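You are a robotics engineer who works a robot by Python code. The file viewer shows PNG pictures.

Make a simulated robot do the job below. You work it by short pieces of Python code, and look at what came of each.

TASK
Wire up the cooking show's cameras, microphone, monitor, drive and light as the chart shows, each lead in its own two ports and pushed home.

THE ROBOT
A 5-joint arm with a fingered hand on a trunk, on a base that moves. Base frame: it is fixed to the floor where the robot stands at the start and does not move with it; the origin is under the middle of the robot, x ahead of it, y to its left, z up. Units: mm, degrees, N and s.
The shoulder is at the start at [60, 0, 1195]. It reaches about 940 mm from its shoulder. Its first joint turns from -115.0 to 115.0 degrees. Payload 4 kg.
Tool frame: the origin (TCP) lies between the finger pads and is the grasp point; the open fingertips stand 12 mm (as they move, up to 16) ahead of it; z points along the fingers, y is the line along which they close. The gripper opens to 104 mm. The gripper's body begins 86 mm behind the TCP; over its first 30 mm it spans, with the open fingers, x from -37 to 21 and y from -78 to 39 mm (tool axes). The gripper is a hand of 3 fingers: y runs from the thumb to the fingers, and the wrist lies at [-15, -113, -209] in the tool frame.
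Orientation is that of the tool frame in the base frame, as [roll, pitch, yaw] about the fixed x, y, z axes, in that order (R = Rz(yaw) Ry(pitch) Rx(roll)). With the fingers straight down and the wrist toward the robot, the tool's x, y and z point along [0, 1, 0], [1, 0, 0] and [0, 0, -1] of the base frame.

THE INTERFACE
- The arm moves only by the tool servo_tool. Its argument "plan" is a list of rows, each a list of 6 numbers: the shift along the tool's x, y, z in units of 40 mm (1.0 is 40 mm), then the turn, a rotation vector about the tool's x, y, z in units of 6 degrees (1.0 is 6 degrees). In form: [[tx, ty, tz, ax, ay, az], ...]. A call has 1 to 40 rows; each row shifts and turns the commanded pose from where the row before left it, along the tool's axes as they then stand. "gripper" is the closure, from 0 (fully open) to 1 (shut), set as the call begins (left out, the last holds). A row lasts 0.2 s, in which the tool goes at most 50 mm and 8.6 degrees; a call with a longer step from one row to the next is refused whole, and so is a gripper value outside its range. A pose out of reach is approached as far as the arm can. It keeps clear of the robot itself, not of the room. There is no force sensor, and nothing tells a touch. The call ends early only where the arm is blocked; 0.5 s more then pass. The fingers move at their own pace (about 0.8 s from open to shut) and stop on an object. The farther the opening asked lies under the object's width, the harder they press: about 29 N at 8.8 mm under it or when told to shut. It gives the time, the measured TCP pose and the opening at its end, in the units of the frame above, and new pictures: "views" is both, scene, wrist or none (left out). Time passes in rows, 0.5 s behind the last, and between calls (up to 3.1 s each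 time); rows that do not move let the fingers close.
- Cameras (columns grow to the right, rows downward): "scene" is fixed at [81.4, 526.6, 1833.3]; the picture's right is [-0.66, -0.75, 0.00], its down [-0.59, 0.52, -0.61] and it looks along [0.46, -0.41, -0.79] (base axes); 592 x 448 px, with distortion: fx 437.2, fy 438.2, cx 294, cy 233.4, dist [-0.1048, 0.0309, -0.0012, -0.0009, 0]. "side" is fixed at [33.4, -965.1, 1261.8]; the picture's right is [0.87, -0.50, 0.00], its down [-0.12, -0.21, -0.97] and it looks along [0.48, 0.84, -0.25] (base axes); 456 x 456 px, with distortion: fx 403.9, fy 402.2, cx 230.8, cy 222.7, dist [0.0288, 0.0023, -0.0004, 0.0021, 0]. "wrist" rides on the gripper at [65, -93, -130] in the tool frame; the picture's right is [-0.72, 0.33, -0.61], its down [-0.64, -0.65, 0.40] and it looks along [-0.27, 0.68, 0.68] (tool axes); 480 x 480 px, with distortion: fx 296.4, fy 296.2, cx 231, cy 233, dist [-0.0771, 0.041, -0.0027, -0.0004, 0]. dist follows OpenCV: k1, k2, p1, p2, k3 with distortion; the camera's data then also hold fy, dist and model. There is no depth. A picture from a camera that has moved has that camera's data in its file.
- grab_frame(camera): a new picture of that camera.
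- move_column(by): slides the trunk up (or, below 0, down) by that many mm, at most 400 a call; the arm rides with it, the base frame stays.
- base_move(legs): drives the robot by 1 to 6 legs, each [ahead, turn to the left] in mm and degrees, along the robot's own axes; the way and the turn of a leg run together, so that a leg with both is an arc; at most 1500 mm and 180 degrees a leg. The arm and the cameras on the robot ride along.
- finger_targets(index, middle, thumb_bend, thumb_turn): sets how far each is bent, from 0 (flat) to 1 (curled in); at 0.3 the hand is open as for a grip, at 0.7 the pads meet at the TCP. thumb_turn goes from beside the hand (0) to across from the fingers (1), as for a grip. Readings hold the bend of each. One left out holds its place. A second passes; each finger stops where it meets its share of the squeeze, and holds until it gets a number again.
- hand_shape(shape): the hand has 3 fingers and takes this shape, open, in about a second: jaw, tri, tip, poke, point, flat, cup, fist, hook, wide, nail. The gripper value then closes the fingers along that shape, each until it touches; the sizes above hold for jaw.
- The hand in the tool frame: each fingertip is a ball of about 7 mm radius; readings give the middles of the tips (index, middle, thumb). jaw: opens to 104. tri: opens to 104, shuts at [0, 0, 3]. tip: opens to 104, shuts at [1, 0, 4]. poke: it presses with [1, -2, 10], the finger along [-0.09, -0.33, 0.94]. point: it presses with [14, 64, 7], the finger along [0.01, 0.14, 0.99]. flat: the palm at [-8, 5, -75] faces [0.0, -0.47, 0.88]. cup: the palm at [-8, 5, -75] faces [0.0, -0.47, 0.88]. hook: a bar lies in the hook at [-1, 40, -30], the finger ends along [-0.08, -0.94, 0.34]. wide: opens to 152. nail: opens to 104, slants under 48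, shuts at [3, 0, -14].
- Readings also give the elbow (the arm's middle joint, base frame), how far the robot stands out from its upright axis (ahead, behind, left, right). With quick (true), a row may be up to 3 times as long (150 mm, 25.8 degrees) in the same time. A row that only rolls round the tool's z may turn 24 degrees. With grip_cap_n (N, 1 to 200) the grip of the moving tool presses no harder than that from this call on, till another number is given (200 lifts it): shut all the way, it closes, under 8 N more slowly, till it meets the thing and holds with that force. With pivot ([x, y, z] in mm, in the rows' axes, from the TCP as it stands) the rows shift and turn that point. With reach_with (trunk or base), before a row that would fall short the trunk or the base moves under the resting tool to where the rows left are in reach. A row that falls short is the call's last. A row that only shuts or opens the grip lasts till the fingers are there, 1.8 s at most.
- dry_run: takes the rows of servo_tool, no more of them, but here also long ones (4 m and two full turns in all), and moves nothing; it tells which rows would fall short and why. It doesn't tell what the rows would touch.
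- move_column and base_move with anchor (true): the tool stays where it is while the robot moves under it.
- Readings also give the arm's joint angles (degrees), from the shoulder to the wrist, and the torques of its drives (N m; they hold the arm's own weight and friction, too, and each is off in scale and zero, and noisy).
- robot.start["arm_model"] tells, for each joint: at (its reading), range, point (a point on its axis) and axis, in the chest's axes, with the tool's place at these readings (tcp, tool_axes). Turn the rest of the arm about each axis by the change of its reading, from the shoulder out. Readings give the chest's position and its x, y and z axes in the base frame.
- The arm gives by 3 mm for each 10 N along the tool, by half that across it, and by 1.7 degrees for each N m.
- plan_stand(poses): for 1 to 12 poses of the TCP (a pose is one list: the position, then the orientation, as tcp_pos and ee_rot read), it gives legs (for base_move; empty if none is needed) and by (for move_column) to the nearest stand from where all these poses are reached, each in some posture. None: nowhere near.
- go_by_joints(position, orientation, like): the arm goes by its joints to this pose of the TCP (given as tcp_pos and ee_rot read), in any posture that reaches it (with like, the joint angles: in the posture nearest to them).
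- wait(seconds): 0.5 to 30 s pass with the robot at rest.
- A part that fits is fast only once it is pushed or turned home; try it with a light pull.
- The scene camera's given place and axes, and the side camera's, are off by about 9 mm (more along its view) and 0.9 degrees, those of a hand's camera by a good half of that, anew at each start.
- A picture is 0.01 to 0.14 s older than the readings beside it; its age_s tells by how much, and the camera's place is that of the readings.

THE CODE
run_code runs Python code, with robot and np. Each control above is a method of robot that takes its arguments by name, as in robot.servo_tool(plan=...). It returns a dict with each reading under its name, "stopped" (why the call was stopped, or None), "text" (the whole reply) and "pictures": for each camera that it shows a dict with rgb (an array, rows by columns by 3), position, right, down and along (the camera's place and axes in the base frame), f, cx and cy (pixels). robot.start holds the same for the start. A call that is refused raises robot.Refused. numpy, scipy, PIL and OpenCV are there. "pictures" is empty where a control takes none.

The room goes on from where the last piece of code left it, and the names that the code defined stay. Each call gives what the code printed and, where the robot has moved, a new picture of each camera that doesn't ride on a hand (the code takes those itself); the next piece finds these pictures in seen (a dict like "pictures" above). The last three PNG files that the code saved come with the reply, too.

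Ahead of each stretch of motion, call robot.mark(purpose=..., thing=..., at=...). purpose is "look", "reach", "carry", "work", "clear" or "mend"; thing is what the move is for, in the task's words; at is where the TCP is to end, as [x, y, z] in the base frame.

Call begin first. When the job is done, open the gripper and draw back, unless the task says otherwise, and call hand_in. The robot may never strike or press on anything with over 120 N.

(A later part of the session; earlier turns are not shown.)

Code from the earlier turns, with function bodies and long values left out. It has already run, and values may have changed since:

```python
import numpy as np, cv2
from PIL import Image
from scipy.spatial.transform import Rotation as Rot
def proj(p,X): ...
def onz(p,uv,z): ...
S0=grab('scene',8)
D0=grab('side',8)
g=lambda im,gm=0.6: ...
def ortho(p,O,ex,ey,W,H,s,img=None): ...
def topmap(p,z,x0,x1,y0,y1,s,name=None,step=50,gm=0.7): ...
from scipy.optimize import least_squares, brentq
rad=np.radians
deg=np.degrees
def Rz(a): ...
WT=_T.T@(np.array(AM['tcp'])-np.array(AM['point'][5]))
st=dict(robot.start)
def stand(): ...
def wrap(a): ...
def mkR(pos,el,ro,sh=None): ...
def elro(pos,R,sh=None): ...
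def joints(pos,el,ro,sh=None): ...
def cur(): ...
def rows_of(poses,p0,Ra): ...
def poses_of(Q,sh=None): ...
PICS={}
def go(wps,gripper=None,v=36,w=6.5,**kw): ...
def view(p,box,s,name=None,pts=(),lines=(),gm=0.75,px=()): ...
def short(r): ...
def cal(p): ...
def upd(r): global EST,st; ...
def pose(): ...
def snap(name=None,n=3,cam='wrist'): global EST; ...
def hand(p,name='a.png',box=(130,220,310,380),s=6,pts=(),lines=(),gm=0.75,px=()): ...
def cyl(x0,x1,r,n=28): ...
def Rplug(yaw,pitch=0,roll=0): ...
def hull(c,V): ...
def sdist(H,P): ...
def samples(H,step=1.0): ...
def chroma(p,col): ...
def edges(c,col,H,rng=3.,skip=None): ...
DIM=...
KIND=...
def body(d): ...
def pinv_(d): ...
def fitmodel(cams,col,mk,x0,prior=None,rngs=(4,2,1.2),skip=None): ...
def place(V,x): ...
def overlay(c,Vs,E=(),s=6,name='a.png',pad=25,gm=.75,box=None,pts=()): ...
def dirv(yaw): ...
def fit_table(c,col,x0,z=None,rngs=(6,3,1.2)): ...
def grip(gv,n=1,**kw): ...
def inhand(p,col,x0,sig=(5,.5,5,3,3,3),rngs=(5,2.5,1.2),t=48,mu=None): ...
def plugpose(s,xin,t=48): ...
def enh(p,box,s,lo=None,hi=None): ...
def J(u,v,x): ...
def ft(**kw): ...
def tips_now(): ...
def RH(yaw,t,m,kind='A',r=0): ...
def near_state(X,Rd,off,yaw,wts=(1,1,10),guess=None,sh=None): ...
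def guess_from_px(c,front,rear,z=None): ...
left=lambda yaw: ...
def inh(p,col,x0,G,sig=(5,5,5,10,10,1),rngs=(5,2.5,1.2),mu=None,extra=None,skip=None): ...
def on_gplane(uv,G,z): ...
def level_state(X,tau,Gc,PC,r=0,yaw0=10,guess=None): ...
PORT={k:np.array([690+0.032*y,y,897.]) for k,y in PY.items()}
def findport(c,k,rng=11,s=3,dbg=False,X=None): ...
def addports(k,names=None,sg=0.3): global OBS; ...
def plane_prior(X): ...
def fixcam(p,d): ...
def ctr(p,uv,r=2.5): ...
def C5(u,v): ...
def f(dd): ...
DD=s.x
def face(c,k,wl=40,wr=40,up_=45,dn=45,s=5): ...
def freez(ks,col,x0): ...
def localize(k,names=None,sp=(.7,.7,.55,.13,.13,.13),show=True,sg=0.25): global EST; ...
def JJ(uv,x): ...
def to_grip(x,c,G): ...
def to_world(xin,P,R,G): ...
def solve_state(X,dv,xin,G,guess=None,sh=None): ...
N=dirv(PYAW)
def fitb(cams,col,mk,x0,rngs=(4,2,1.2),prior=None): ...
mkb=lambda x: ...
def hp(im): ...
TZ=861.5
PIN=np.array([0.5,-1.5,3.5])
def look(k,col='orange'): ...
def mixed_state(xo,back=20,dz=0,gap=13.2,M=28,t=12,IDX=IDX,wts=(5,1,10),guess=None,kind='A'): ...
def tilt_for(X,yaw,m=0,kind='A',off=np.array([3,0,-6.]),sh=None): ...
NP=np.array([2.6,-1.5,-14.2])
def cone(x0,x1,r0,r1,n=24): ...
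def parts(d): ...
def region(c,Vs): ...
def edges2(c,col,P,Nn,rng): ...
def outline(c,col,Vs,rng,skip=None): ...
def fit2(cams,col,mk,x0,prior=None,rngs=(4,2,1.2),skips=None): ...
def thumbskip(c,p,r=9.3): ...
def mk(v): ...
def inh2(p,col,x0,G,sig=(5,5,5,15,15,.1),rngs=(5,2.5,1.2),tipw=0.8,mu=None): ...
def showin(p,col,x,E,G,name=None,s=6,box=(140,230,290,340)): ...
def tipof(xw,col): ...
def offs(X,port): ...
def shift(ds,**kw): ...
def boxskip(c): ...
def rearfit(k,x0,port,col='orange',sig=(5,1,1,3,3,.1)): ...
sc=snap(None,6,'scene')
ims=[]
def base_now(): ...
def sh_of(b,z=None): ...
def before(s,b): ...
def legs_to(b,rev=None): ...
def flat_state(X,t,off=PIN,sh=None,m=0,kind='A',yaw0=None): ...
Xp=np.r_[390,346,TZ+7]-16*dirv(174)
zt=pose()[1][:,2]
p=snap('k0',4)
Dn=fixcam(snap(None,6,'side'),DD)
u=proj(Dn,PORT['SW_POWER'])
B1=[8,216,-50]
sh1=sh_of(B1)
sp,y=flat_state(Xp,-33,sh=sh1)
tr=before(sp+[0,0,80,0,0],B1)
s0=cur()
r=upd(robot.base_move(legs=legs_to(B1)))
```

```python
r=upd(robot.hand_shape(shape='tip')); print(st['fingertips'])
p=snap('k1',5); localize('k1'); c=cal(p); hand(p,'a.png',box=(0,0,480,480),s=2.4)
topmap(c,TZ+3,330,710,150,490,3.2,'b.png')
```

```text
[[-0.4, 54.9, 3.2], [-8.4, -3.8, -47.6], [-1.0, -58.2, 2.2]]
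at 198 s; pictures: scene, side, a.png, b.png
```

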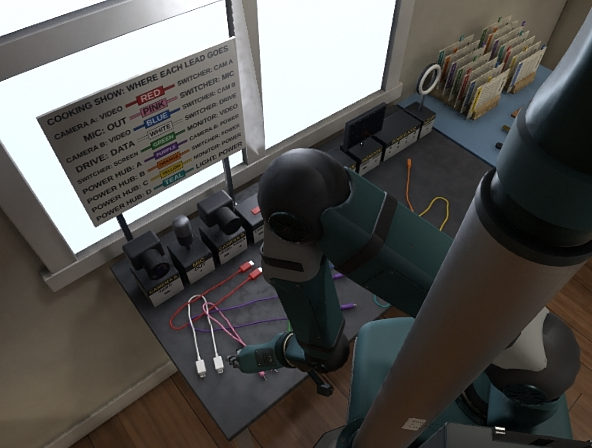

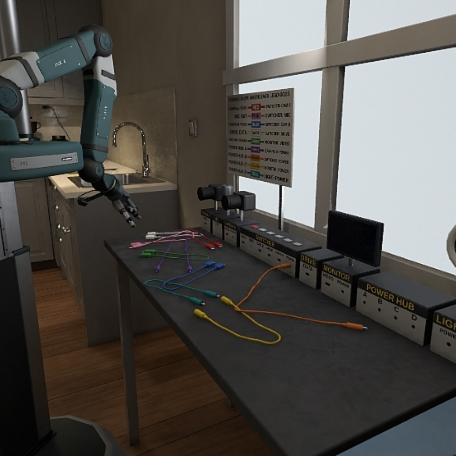

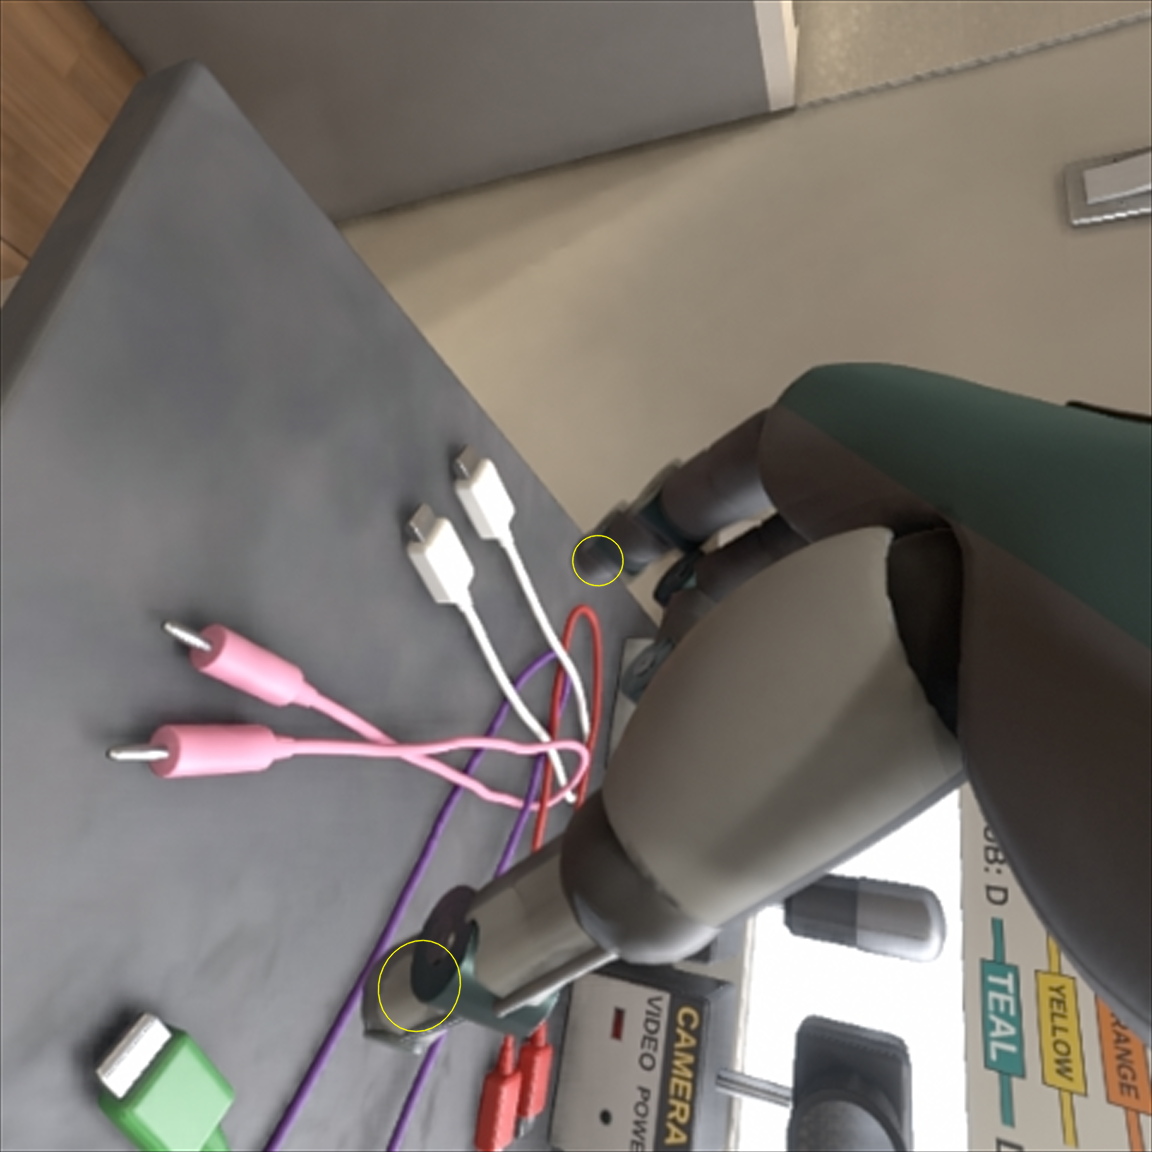

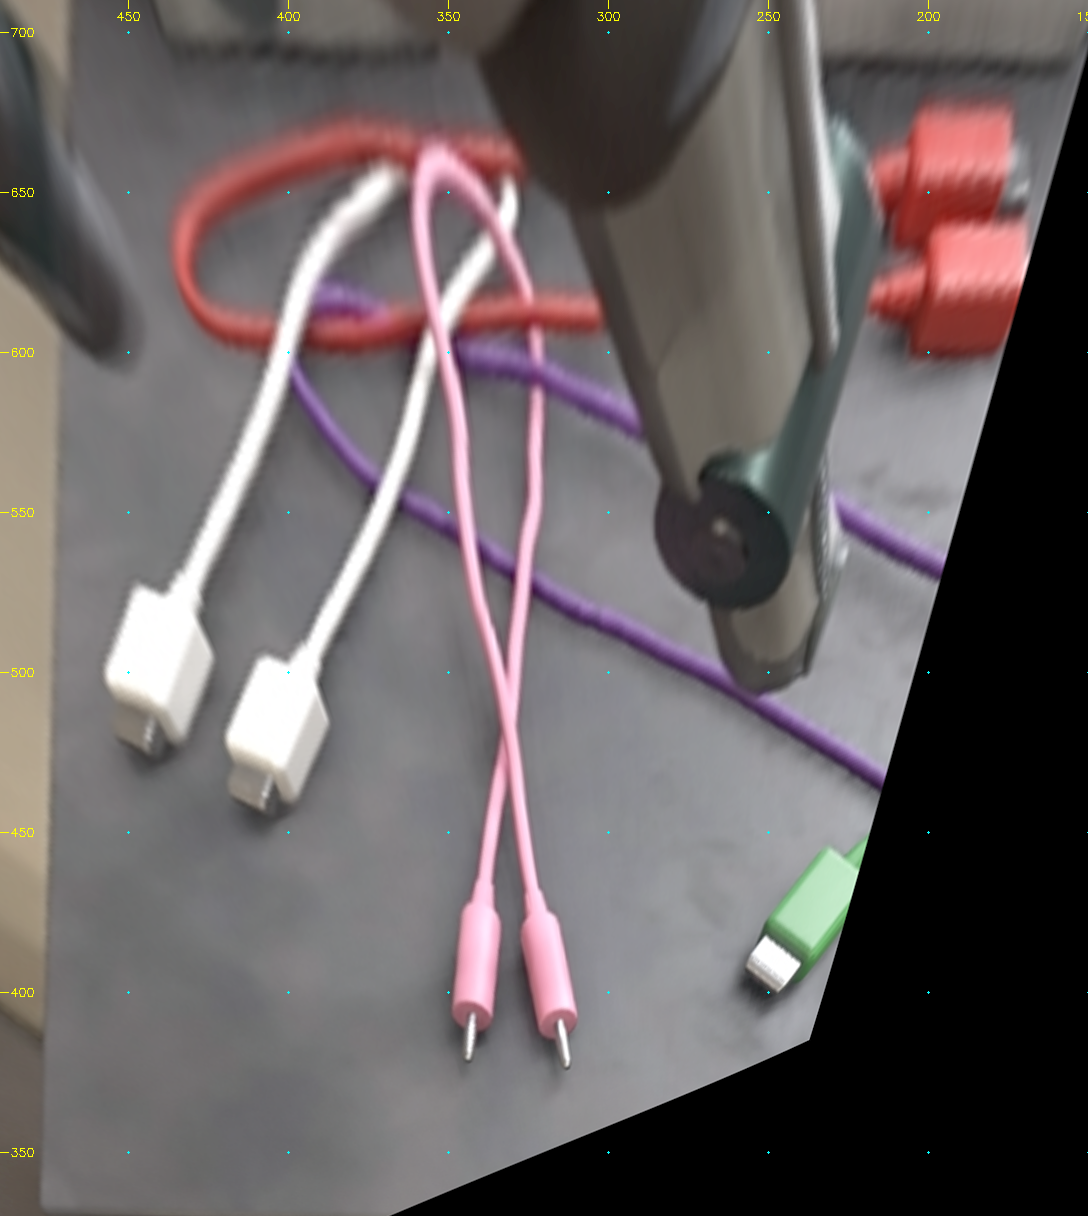

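```python
p=snap('k1',16); c=cal(p)
view(c,(180,240,270,370),10,'a.png',gm=.8)
sc0=S0; u=proj(S0,[610,360,TZ]); view(S0,(u[0]-42,u[1]-32,u[0]+42,u[1]+36),14,'b.png',gm=.7)
DIM['jack'].update(L=30,r=5.85,pin=13.5,pr=1.75,r0=3.5,r1=2.3)
x0s=[[390,343,174],[388,316,-170]]
def mk(v):
    d=dict(DIM['jack'],L=v[0],r=v[1],r0=v[2],r1=v[3],pr=v[4]); return [[place(V,[v[5+3*i],v[6+3*i],TZ+v[1],v[7+3*i],0,0]) for V in parts(d)] for i in range(2)]
v0=np.r_[30,5.85,3.5,2.3,1.75,np.ravel(x0s)]
v,sd,E,res,cost=fit2([c,c],'pink',mk,v0,prior=lambda v:(v-v0)/5,rngs=(5,2.5,1.2)); print(v,sd,res)
overlay(c,sum(mk(v),[]),np.vstack(E),s=9,name='c.png',pad=8)
```

```text
[  28.86    6.03    5.92    1.33    1.3   390.3   342.03  174.26  388.04  315.46 -168.88] [0.21 0.02 0.29 0.64 0.05 0.09 0.04 0.16 0.08 0.05 0.15] [0.15, 0.15]
at 201 s; pictures: a.png, b.png, c.png
```

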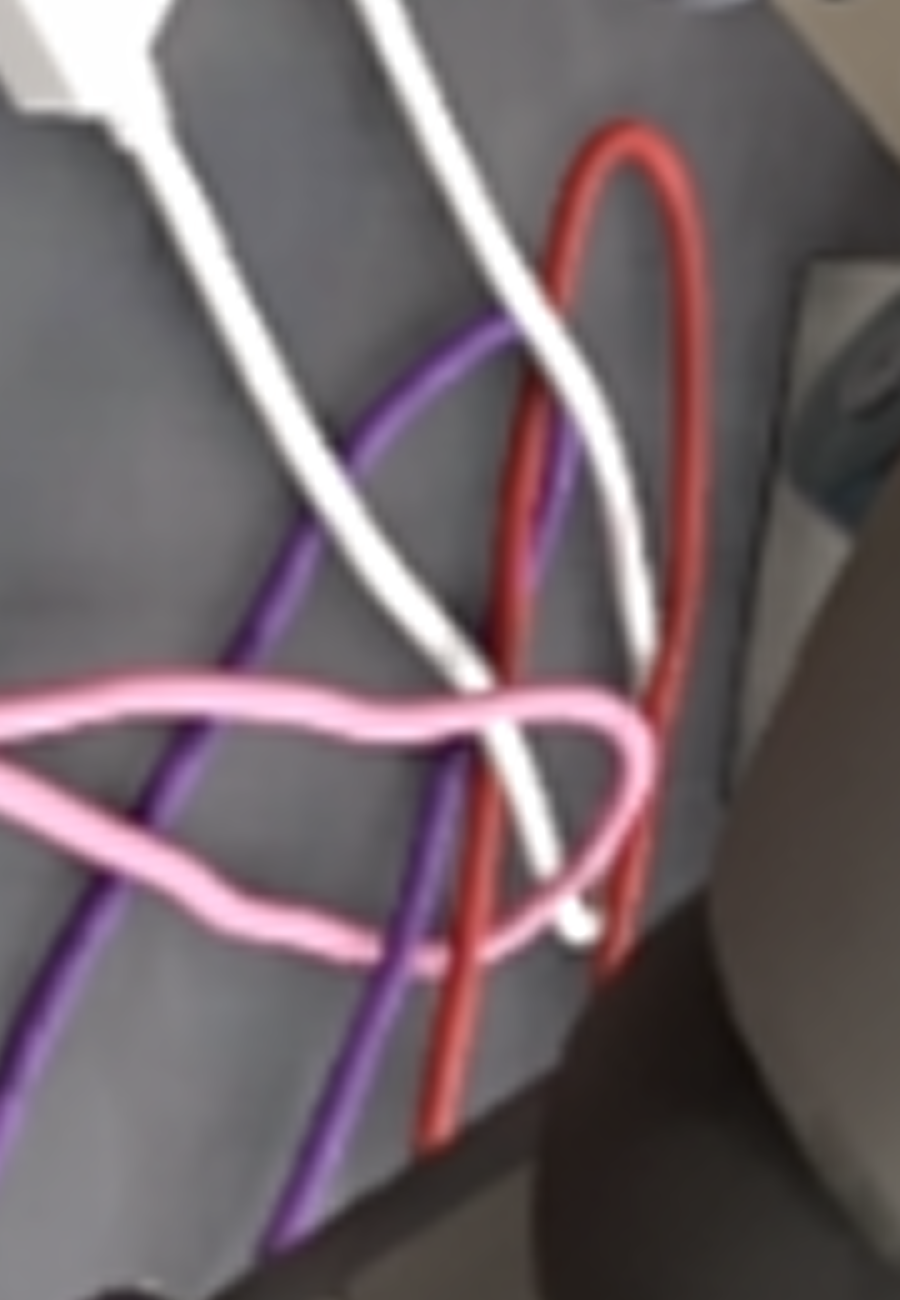

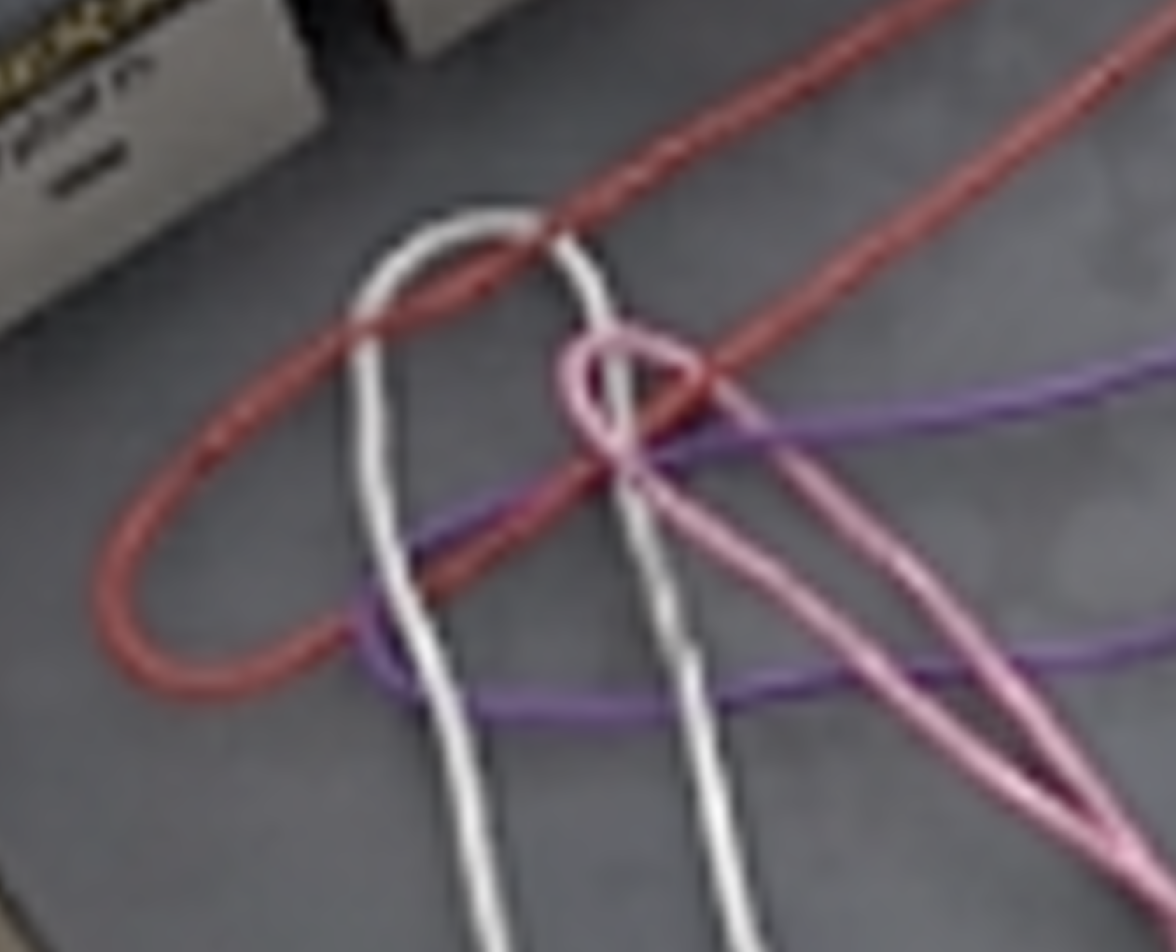

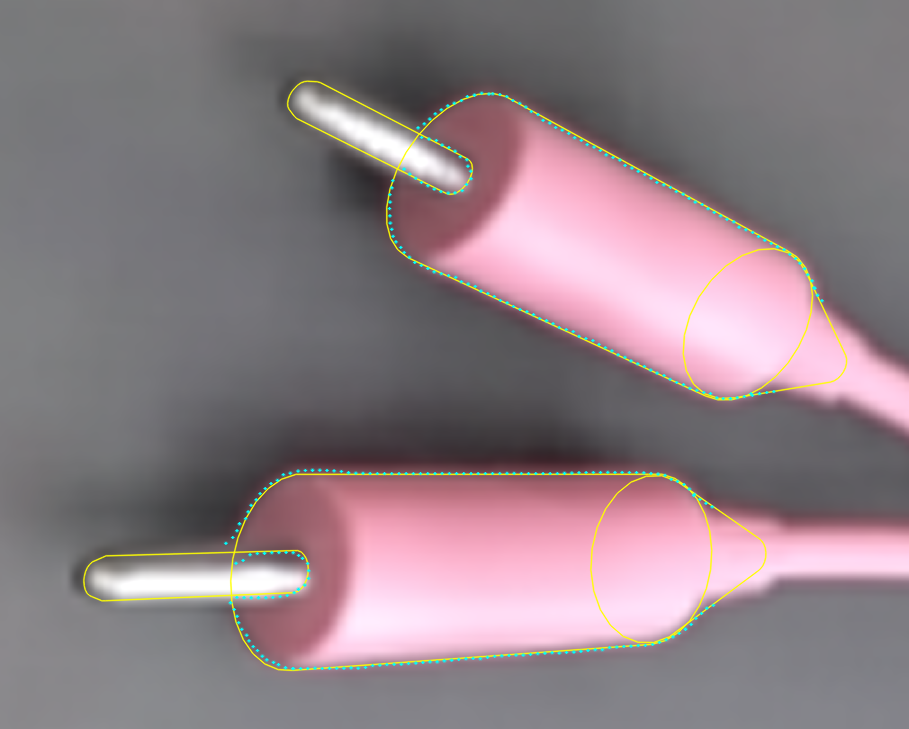

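```python
DIM['jack'].update(L=29.7,r=6.0,pin=14.0,pr=1.5,r0=4.1,r1=2.7)
robot.mark(purpose='reach',thing='pink lead, plug for the MIC',at=[405,318,856])
r=upd(robot.hand_shape(shape='nail')); IT=np.array(st['fingertips'][0]); print(st['fingertips'])
IT=np.array([0.3,57.5,2.7])
z=TZ+9.5
wp=[flat_state(np.array(X,float),-30,off=IT)[0] for X in ([380,329,z+22],[382,329,z+2],[386,329,z],[396,330.5,z],[404,346,z],[415,371,z])]
for w_ in wp: print(w_,joints(w_[:3],w_[3],w_[4]))
go(wp[:3],v=24)
go(wp[3:],v=11)
print(st['joint torques'])
p=snap('k2',4); c=cal(p); hand(p,'a.png',box=(60,120,400,440),s=3); topmap(c,TZ+5,330,520,230,450,4,'b.png')
```

```text
[[-0.9, 57.0, 2.9], [-8.4, -3.8, -47.6], [-0.4, -59.1, 1.3]]
[347.51 281.55 895.49  43.76 -43.82] [-74.15  70.38 142.46 -79.07 -43.82 294.31]
[349.41 281.62 875.49  43.76 -43.82] [-74.03  74.03 139.27 -79.53 -43.82 311.79]
[353.21 281.76 873.49  43.76 -43.82] [-73.79  74.06 138.59 -78.88 -43.82 315.47]
[362.9  283.47 873.49  43.76 -43.82] [-73.41  73.19 137.57 -76.99 -43.82 321.  ]
[372.26 298.04 873.49  43.76 -43.82] [-75.06  72.06 136.03 -74.32 -43.82 329.3 ]
[385.41 321.68 873.49  43.76 -43.82] [-77.59  70.6  133.51 -70.34 -43.82 342.74]
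DRY: would fall short: row 1, 2, 3, 4, 5, 6 (row 1: the arm would meet the robot's body; short by 4.0 mm and 0.0 degrees; another posture of the arm reaches the last pose; with reach_with the robot looks for a place from which the rows are in reach)
fingertips at the last pose, as now bent (base frame): [[386.0, 329.0, 871.0], [338.0, 288.0, 919.0], [321.0, 233.0, 873.0]]
Traceback (most recent call last):
  File "code99", line 9, in <module>
    go(wp[:3],v=24)
    ~~^^^^^^^^^^^^^
  File "code9", line 27, in go
    return send(poses_of(Q),gripper,**kw)
  File "code9", line 12, in send
    if not t.startswith('every row'): print('DRY:',t); raise RuntimeError('not in reach')
                                                       ^^^^^^^^^^^^^^^^^^^^^^^^^^^^^^^^^^
RuntimeError: not in reach
at 203 s; pictures: scene, side
```

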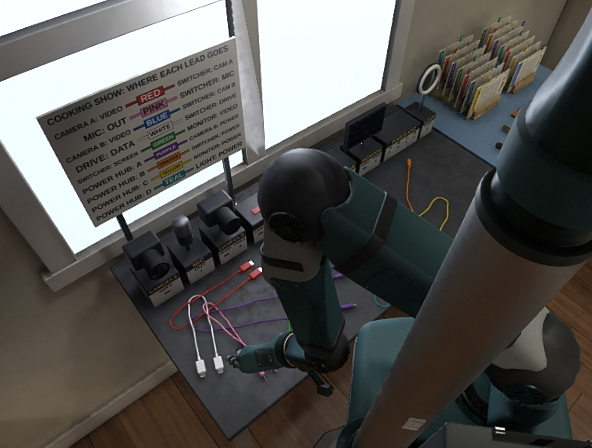

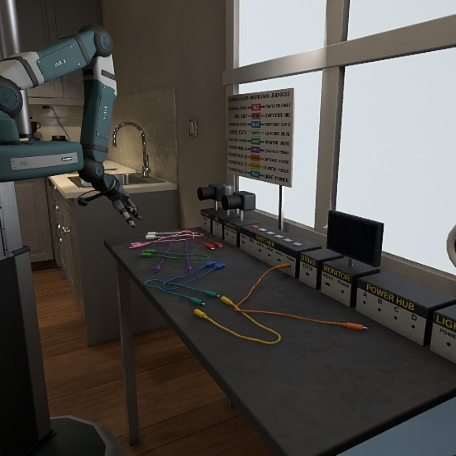

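```python
def dry(states):
    p0,Ra=pose(); return robot.dry_run(plan=rows_of(poses_of(np.array(states)),p0,Ra))['text'].split('\n')[0]
s0=cur(); print(s0, st['elbow'])
sh=stand()
for t_ in (-30,-20,-10,0):
    out=[]
    for r_ in range(300,420,10):
        X=np.r_[sh[:2]+r_*dirv(22)[:2],TZ+9]; s_,y=flat_state(X,t_)
        if dry([s_]).startswith('every'): out.append(r_); break
    print(t_,out,y,s_, (s_[:3]-mkR(s_[:3],s_[3],s_[4])@WT)-sh[:3])
for w_ in wp: print(dry([w_])[:260])
```

```text
[413.3  338.8  949.4   42.32 -47.33] [316.4, 311.3, 1482.5]
-30 [380] 147.8953108372778 [403.23 314.07 873.78  43.76 -43.82] [ 214.22   96.81 -261.06]
-20 [370] 137.43504749520105 [394.76 309.95 873.96  48.64 -31.18] [ 224.57   95.38 -247.86]
-10 [360] 124.31601959444325 [386.18 305.54 874.03  51.87 -16.34] [ 229.17   89.49 -240.91]
0 [360] 109.50896846769247 [386.59 304.63 874.    53.01  -0.01] [ 233.47   82.7  -240.39]
would fall short: row 1 (row 1: the arm would meet the robot's body; short by 102.0 mm and 7.0 degrees; another posture of the arm reaches the last pose; with reach_with the robot looks for a place from which the rows are in reach)
would fall short: row 1 (row 1: the arm would meet the robot's body; short by 113.0 mm and 7.0 degrees; another posture of the arm reaches the last pose; with reach_with the robot looks for a place from which the rows are in reach)
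would fall short: row 1 (row 1: the arm would meet the robot's body; short by 112.0 mm and 8.0 degrees; another posture of the arm reaches the last pose; with reach_with the robot looks for a place from which the rows are in reach)
would fall short: row 1 (row 1: the arm would meet the robot's body; short by 106.0 mm and 8.0 degrees; another posture of the arm reaches the last pose; with reach_with the robot looks for a place from which the rows are in reach)
would fall short: row 1 (row 1: the arm would meet the robot's body; short by 95.0 mm and 6.0 degrees; another posture of the arm reaches the last pose; with reach_with the robot looks for a place from which the rows are in reach)
would fall short: row 1 (row 1: the arm would meet the robot's body; short by 81.0 mm and 4.0 degrees; another posture of the arm reaches the last pose; with reach_with the robot looks for a place from which the rows are in reach)
at 208 s; pictures: scene, side
```

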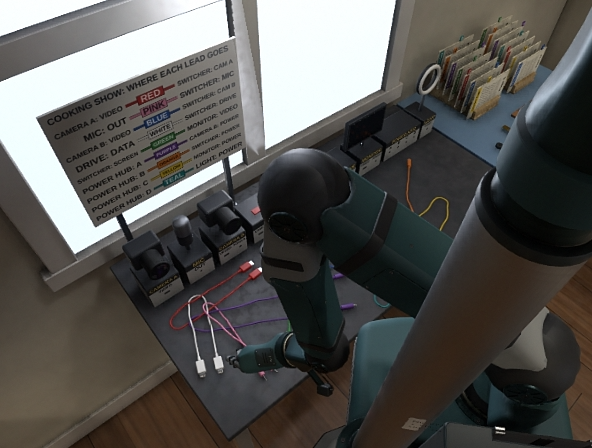

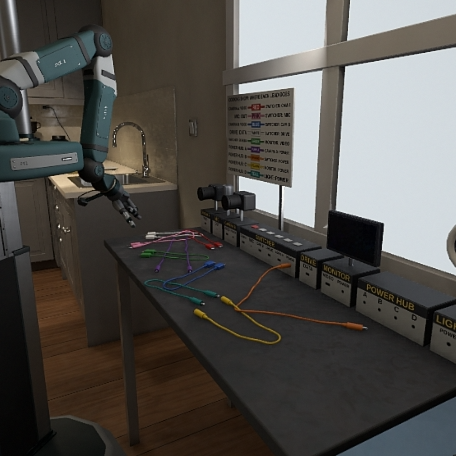

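```python
def pz(s,sh=None):
    R=mkR(s[:3],s[3],s[4],sh); return [float(v) for v in np.r_[s[:3],Rot.from_matrix(R).as_euler('xyz',degrees=True)]]
print(robot.plan_stand(poses=[pz(w_) for w_ in wp]))
print(robot.plan_stand(poses=[pz(w_) for w_ in wp[3:]]))
print(WT)
```

```text
{'stopped': None, 'text': 'legs: []\nby: 0.0', 'legs': [], 'by': 0.0, 'pictures': {}}
{'stopped': None, 'text': 'legs: []\nby: 0.0', 'legs': [], 'by': 0.0, 'pictures': {}}
[ 15.17 113.48 209.21]
at 211 s; pictures: scene, side
```

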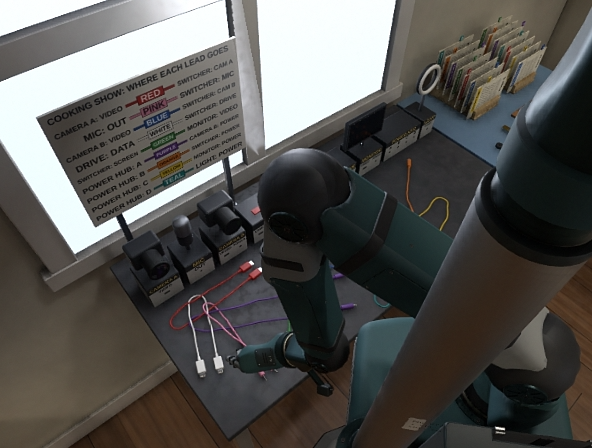

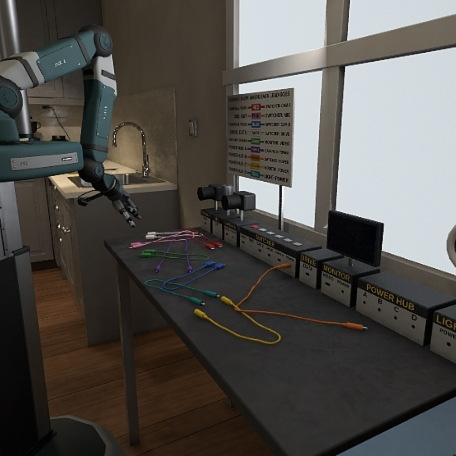

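```python
low=s0.copy(); low[2]=895
print(dry([low]))
print(dry([low,wp[0]])[:200])
print(dry([low,wp[5]+[0,0,15,0,0]])[:200])
low2=s0.copy(); low2[2]=874
print(dry([low2,wp[5],wp[4],wp[3],wp[2]])[:200])
```

```text
every row is in reach
would fall short: row 2 (row 2: the arm would meet the robot's body; short by 63.0 mm and 6.0 degrees; another posture of the arm reaches the last pose; with reach_with the robot looks for a place fro
would fall short: row 2 (row 2: the arm would meet the robot's body; short by 5.0 mm and 1.0 degrees; another posture of the arm reaches the last pose; with reach_with the robot looks for a place from
would fall short: row 3, 4, 5 (row 3: the arm would meet the robot's body; short by 22.0 mm and 2.0 degrees; another posture of the arm reaches the last pose; with reach_with the robot looks for a pla
at 213 s; pictures: scene, side
```

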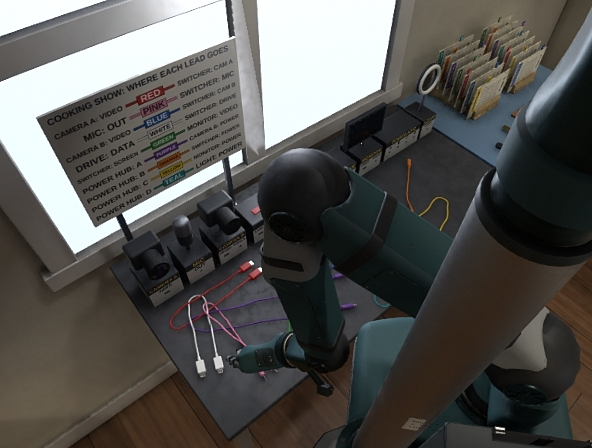

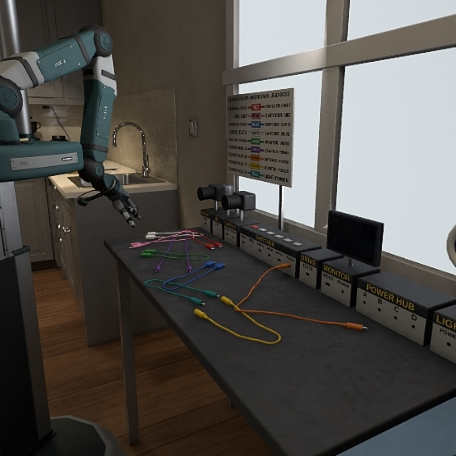

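```python
r=upd(robot.move_column(by=145,anchor=True)); short(r)
wp=[flat_state(np.array(X,float),-30,off=IT)[0] for X in ([380,329,z+22],[382,329,z+2],[386,329,z],[396,330.5,z],[404,346,z],[415,371,z])]
print(dry(wp))
go(wp[:3],v=24)
go(wp[3:],v=11)
print(st['joint torques'])
p=snap('k2',4); c=cal(p); hand(p,'a.png',box=(60,120,400,440),s=3); topmap(c,TZ+5,330,520,230,450,4,'b.png')
```

```text
{'time': 217.7, 'tcp_pos': [413.8, 338.8, 949.7], 'ee_rot': [-179.7, 32.9, 153.4], 'joint angles': [-78.4, 82.0, 0.0, 118.8, 0.0, -68.5, -47.2], 'robot x, y, heading': [10.7, 215.8, -51.0], 'chest position': [11.8, 216.3, 1467.3], 'stands out': [286.0, 286.0, 454.0, 326.0]} [  49.52  169.64 1467.3   -51.04]
every row is in reach
t=220.4 n=9 tcp=[353.  283.  873.6] err=[-0.13  1.19  0.11] rot=[0.06 0.08 0.17] w=95.5 tips=[-0.9, 57.0, 2.9],[-0.4, -59.1, 1.3] q=[-73.9, 97.9, 0.0, 113.7, 0.0, -77.8, -43.7]
t=222.7 n=9 tcp=[384.9 321.5 873.5] err=[-0.43 -0.23  0.01] rot=[ 0.08 -0.04  0.02] w=95.5 tips=[-0.9, 57.0, 2.9],[-0.4, -59.1, 1.3] q=[-77.6, 94.9, 0.0, 109.5, 0.0, -70.7, -43.8]
[-0.44, -16.29, 0.05, 1.82, -0.01, -0.71, 0.15]
at 223 s; pictures: scene, side, a.png, b.png
```

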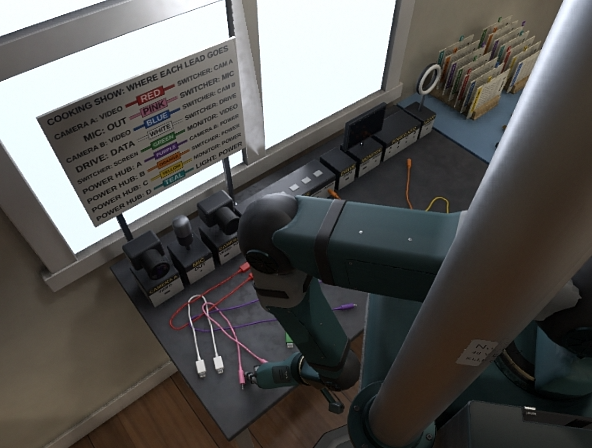

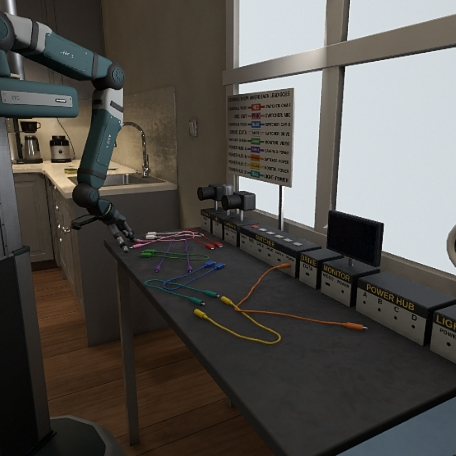

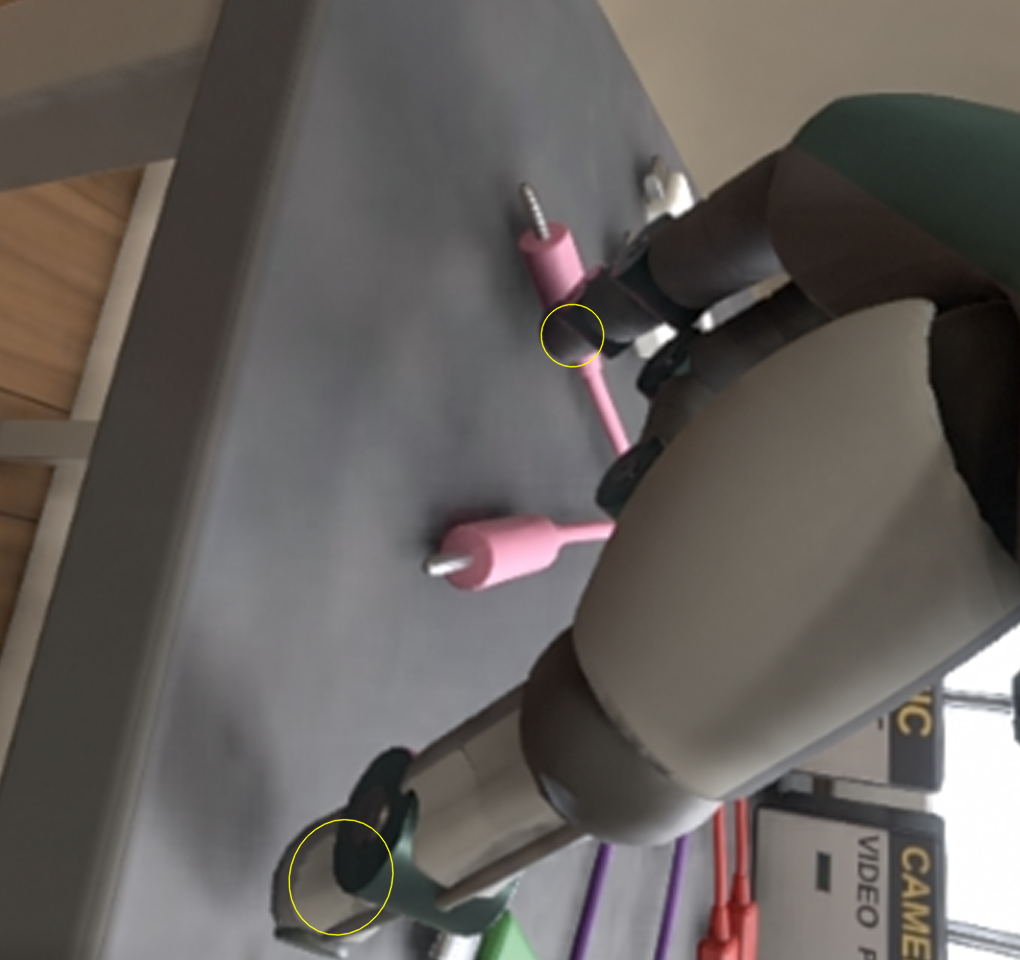

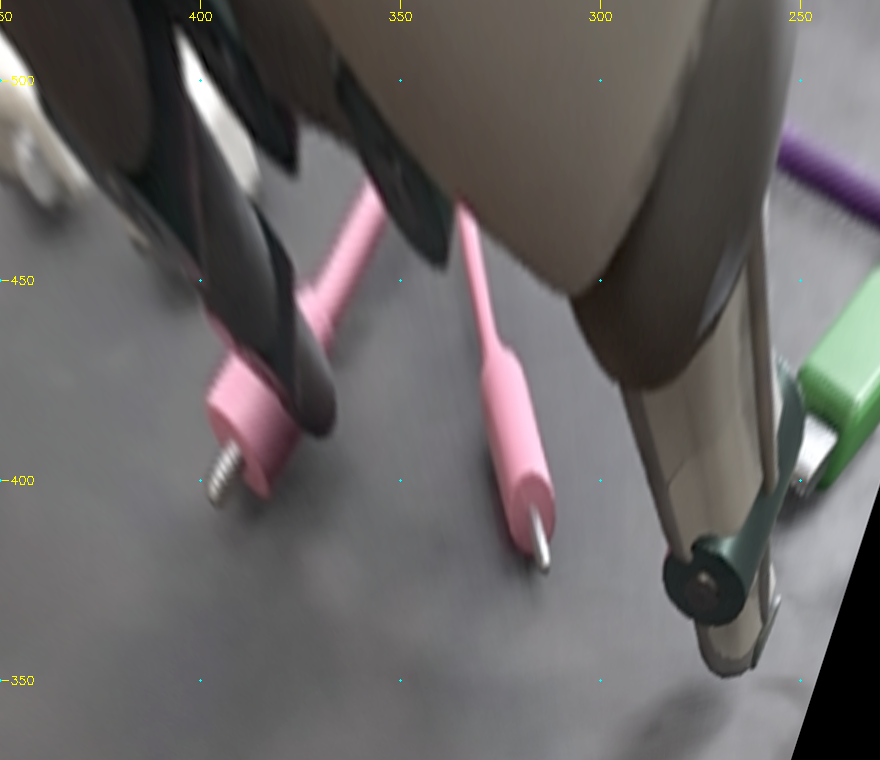

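```python
def fit_t(c,col,x0,rngs=(5,2.5,1.2),p=None,sig=20):
    d=DIM[KIND[col]]; Ps=parts(d); z=TZ+d.get('r',d.get('h',0)/2)-.1; x0=np.array(x0,float)
    x,sd,E,res,cost=fit2([c],col,lambda x:[[place(V,[x[0],x[1],z,x[2],0,0]) for V in Ps]],x0,prior=lambda x:(x-x0)/sig,rngs=rngs,skips=[thumbskip(c,c)])
    x=np.r_[x[:2],z,x[2],0,0]; return x,E[0],res,sd
def showt(c,col,x,E,name=None,s=6,pad=30): return overlay(c,[place(V,x) for V in parts(DIM[KIND[col]])],E,s=s,name=name,pad=pad)
def reltips(c,x): return np.array([Rz(-x[3])@(c['P']+c['R']@t_-x[:3]) for t_ in c['tips'][[0,2]]])
x,E,res,sd=fit_t(c,'pink',[388,315.5,-169]); print(x,res,sd)
Xc=np.r_[x[:2],TZ+7]-17*dirv(x[3])
s,y=flat_state(Xc+[0,0,11],-28,off=NP); print(s,y,cur())
go([s],gripper=0.72,v=8)
p=snap('k3',4); c=cal(p); x,E,res,sd=fit_t(c,'pink',x[[0,1,3]]); print(x,res,sd,st['fingertips']); print(reltips(c,x))
showt(c,'pink',x,E,'a.png',pad=60,s=5)
```

```text
[ 389.63  316.76  867.4  -166.62    0.      0.  ] [0.23] [0.14 0.06 0.18]
[414.42 316.88 868.18  44.85 -41.47] 145.65070371817575 [385.63 321.48 874.    43.67 -43.91]
t=227.5 n=8 tcp=[414.3 317.1 866.6] err=[-0.12  0.22 -1.58] rot=[ 0.02 -0.13 -0.1 ] w=29.9 tips=[1.6, 21.8, -14.0],[0.4, -22.9, -14.9] q=[-74.8, 94.2, 0.0, 105.5, 0.0, -65.0, -41.4]
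[ 389.07  317.03  867.4  -166.58    0.      0.  ] [0.14] [0.09 0.04 0.14] [[1.6, 21.8, -14.0], [-10.5, -3.8, -46.9], [0.4, -22.9, -14.9]]
[[-35.46 -14.44  11.01]
 [ -2.78  16.07  12.27]]
at 227 s; pictures: scene, side, a.png
```

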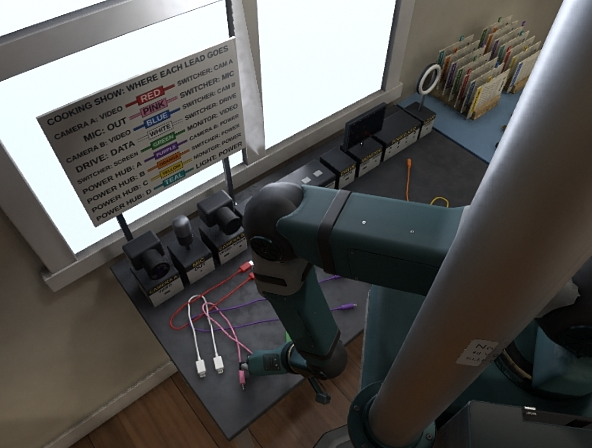

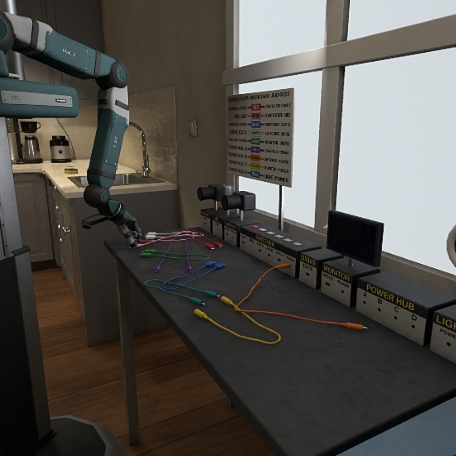

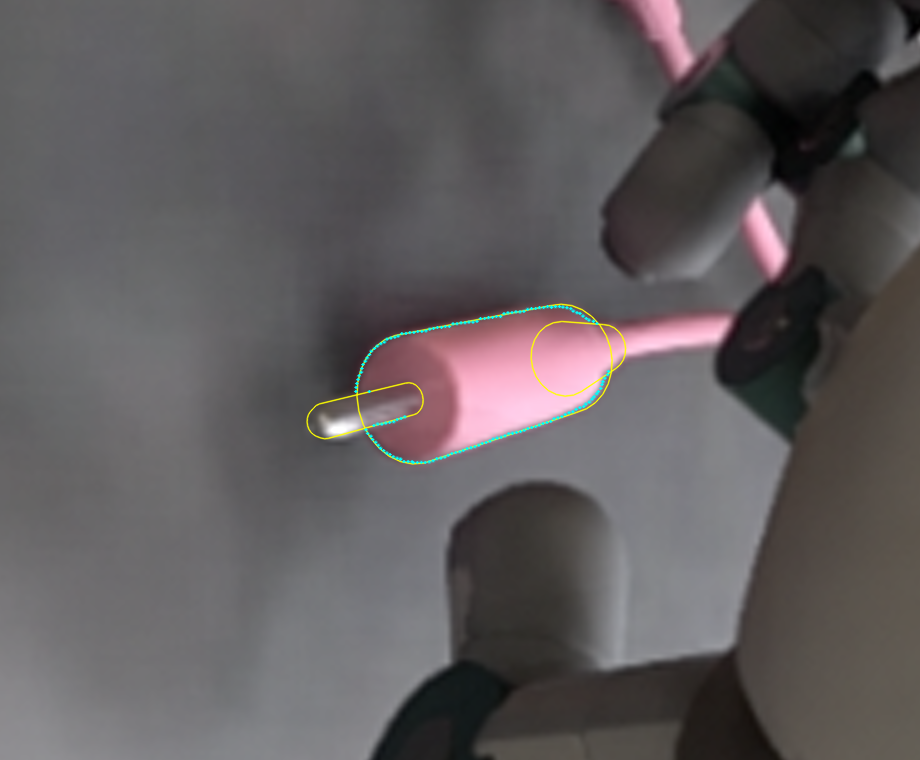

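```python
NP=np.array([1.6,-1.0,-14.4])
Xc=np.r_[x[:2],TZ+8]-16.5*dirv(x[3])
s,y=flat_state(Xc,-34,off=NP,m=2); print(s,y)
q0=st['joint torques']
go([s+[0,0,5,0,0],s],v=8); print(q0,st['joint torques'])
grip(1.0,4,grip_cap_n=10)
p=snap('k4',3); c=cal(p); hand(p,'a.png',box=(130,220,310,390),s=5)
```

```text
[413.73 317.06 858.43  42.78 -49.64] 153.15463525163378
t=229.1 n=6 tcp=[413.4 317.1 858.6] err=[-0.33  0.04  0.17] rot=[-0.06  0.25  0.03] w=30.0 tips=[1.6, 21.8, -14.0],[0.4, -22.9, -14.9] q=[-75.6, 96.8, 0.0, 103.8, 0.0, -67.5, -49.6]
[-0.19, -16.68, 0.09, 1.17, -0.01, -0.73, 0.11] [-0.47, -15.9, 0.24, 0.83, 0.01, -0.7, 0.13]
t=230.8 tcp=[413.2, 317.1, 858.5] w=9.1 tips=[[3.9, 6.6, -14.0], [-8.0, -4.0, -49.5], [2.0, -17.0, -15.6]] bend=[0.76, 0.95, 0.5, 1.0] tq=[-0.31, -16.74, 0.25, 1.1, -0.04, -0.72, 0.12]
at 231 s; pictures: scene, side, a.png
```

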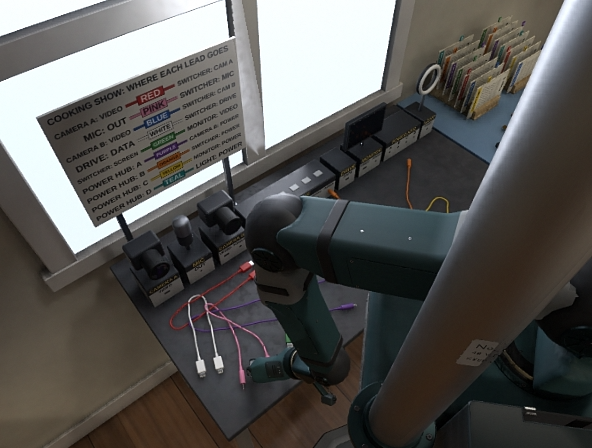

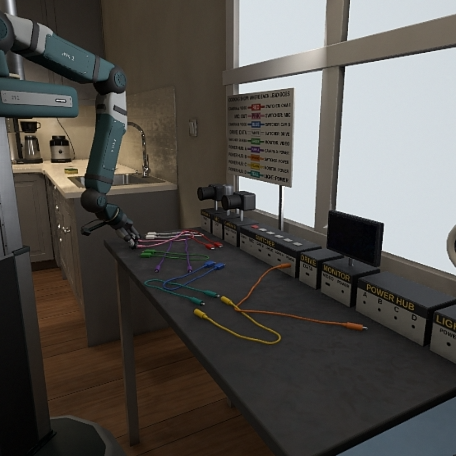

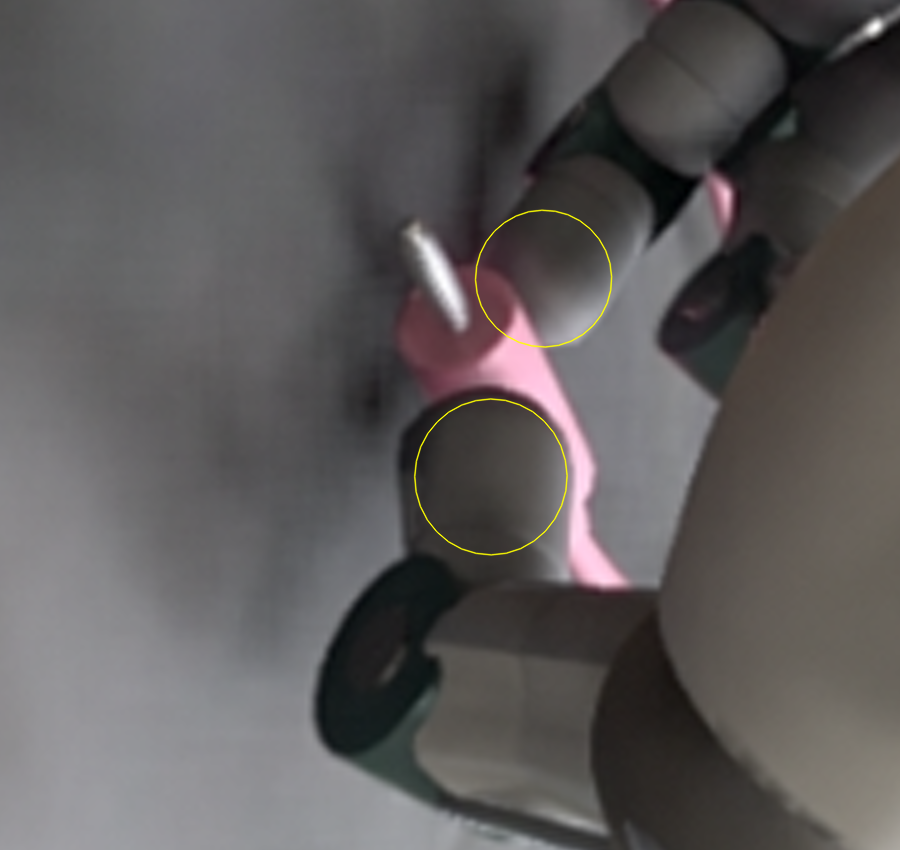

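```python
G=RH(0,-34,2).T
p=PICS['k4']; best=None
for f0,pit in ((8,0),(12,0),(8,15),(12,15)):
    x0=np.r_[(np.array([2.9,-5.2,-14.8])@G)+f0*Rplug(0,pit,0)[:,0],0,pit,0]
    try: r_=inh2(p,'pink',x0,G,sig=(8,8,8,20,20,.1),rngs=(6,3,1.5))
    except Exception as e: print(e); continue
    print(r_[0],r_[3],len(r_[2]),r_[4].ravel())
    if best is None or len(r_[2])/(r_[3][0]+.1)>len(best[2])/(best[3][0]+.1): best=r_
xi=best[0]; showin(p,'pink',xi,best[2],G,'a.png',box=(180,240,290,360),s=8); c=cal(p); print(to_world(xi,c['P'],c['R'],G))
```

```text
[ 13.84   4.39   7.42 -11.61  -2.45   0.  ] [0.28] 52 [ -0.62 -11.83   1.79  -5.7   11.18   4.64]
[20.11  6.01  7.45  4.69  0.4   0.  ] [0.11] 112 [-10.21 -12.3    1.85  -8.48  11.17   4.9 ]
[16.37  6.07 11.81 20.55 24.3   0.  ] [1.0] 22 [ -9.92 -10.41   1.65  -1.32  11.7    1.13]
[ 15.88  -1.26  10.16 -48.87  17.84   0.  ] [0.75] 43 [  0.79  -7.55  -1.24 -15.28   7.76   7.16]
[392.87 319.99 866.73 157.9    0.58   0.23]
at 231 s; pictures: a.png
```

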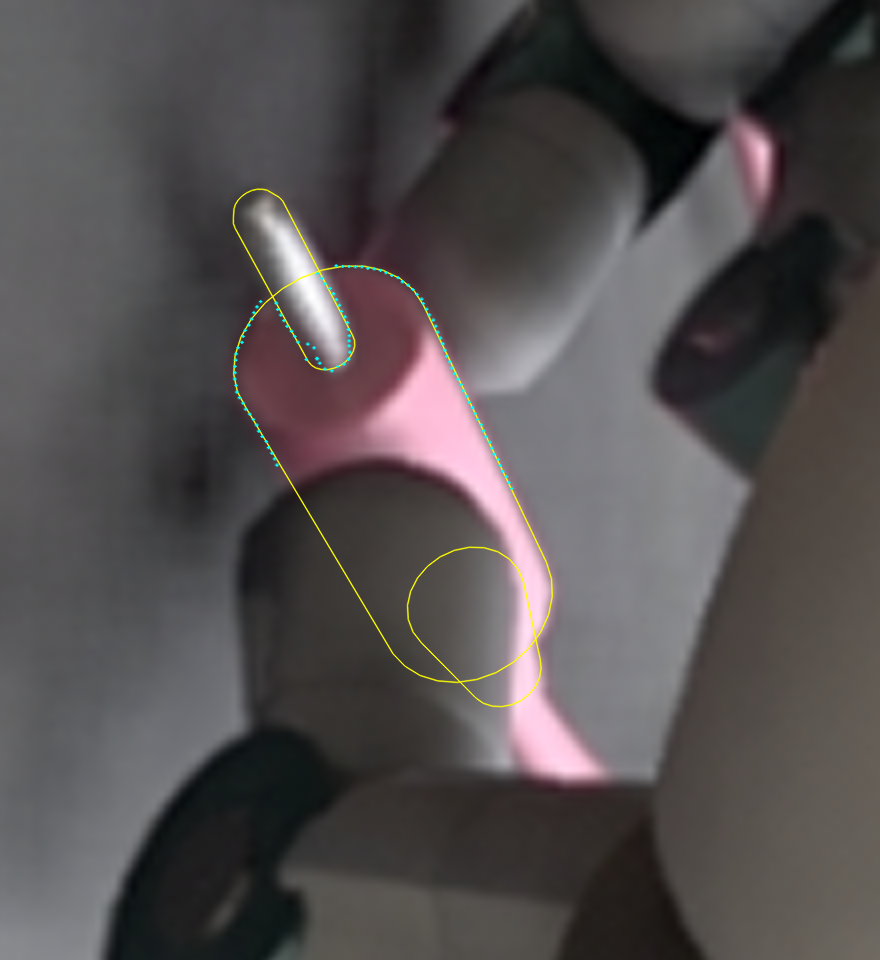

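```python
robot.mark(purpose='carry',thing='pink plug: turn it on the table toward the MIC',at=[400,305,856])
def midtip(): T=np.array(st['fingertips']); return (T[0]+T[2])/2
mt=midtip(); P_,R_=pose(); X0=P_+R_@mt; print(X0)
X1=np.array([406,316,TZ+7.8]); ts=[-34,-22,-10,2,13,23]
wp=[flat_state(X0+(X1-X0)*i/5,t_,off=mt,m=0)[0] for i,t_ in enumerate(ts)][1:]
go(wp,v=20,w=5.5,grip_cap_n=6); print(st['joint torques'])
G=RH(0,23,0).T
p=snap('k5',3); c=cal(p); hand(p,'a.png',box=(130,220,310,390),s=5)
def x_in(p,G,f0,pit=0,dz=-2): 
    T=p['tips']; return np.r_[(T[0]+T[2])/2@G+f0*Rplug(0,pit,0)[:,0]+[0,0,dz],0,pit,0]
xi,sd,E,res,q=inh2(p,'pink',x_in(p,G,10),G,sig=(8,8,8,20,20,.1),rngs=(7,3,1.5)); print(xi,res,len(E),q.ravel(),to_world(xi,c['P'],c['R'],G))
showin(p,'pink',xi,E,G,'b.png',box=(160,220,300,350),s=6)
```

```text
[401.77 316.99 870.01]
t=235.7 n=21 tcp=[411.  318.8 854.3] err=[-0.65  0.67 -0.22] rot=[ 0.13  0.16 -0.11] w=8.5 tips=[3.4, 5.5, -14.2],[1.4, -17.5, -15.1] q=[-68.7, 97.3, 0.0, 102.8, 0.0, -62.8, 35.5]
[-0.61, -15.56, 0.3, 1.33, -0.04, -0.76, 0.12]
[ 6.31 10.32 17.34 24.93 11.21  0.  ] [0.12] 163 [-14.87 -10.67  -0.05  -7.31  11.12  -1.5 ] [402.22 326.58 871.23 104.93  11.36   0.14]
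at 236 s; pictures: scene, side, a.png, b.png
```

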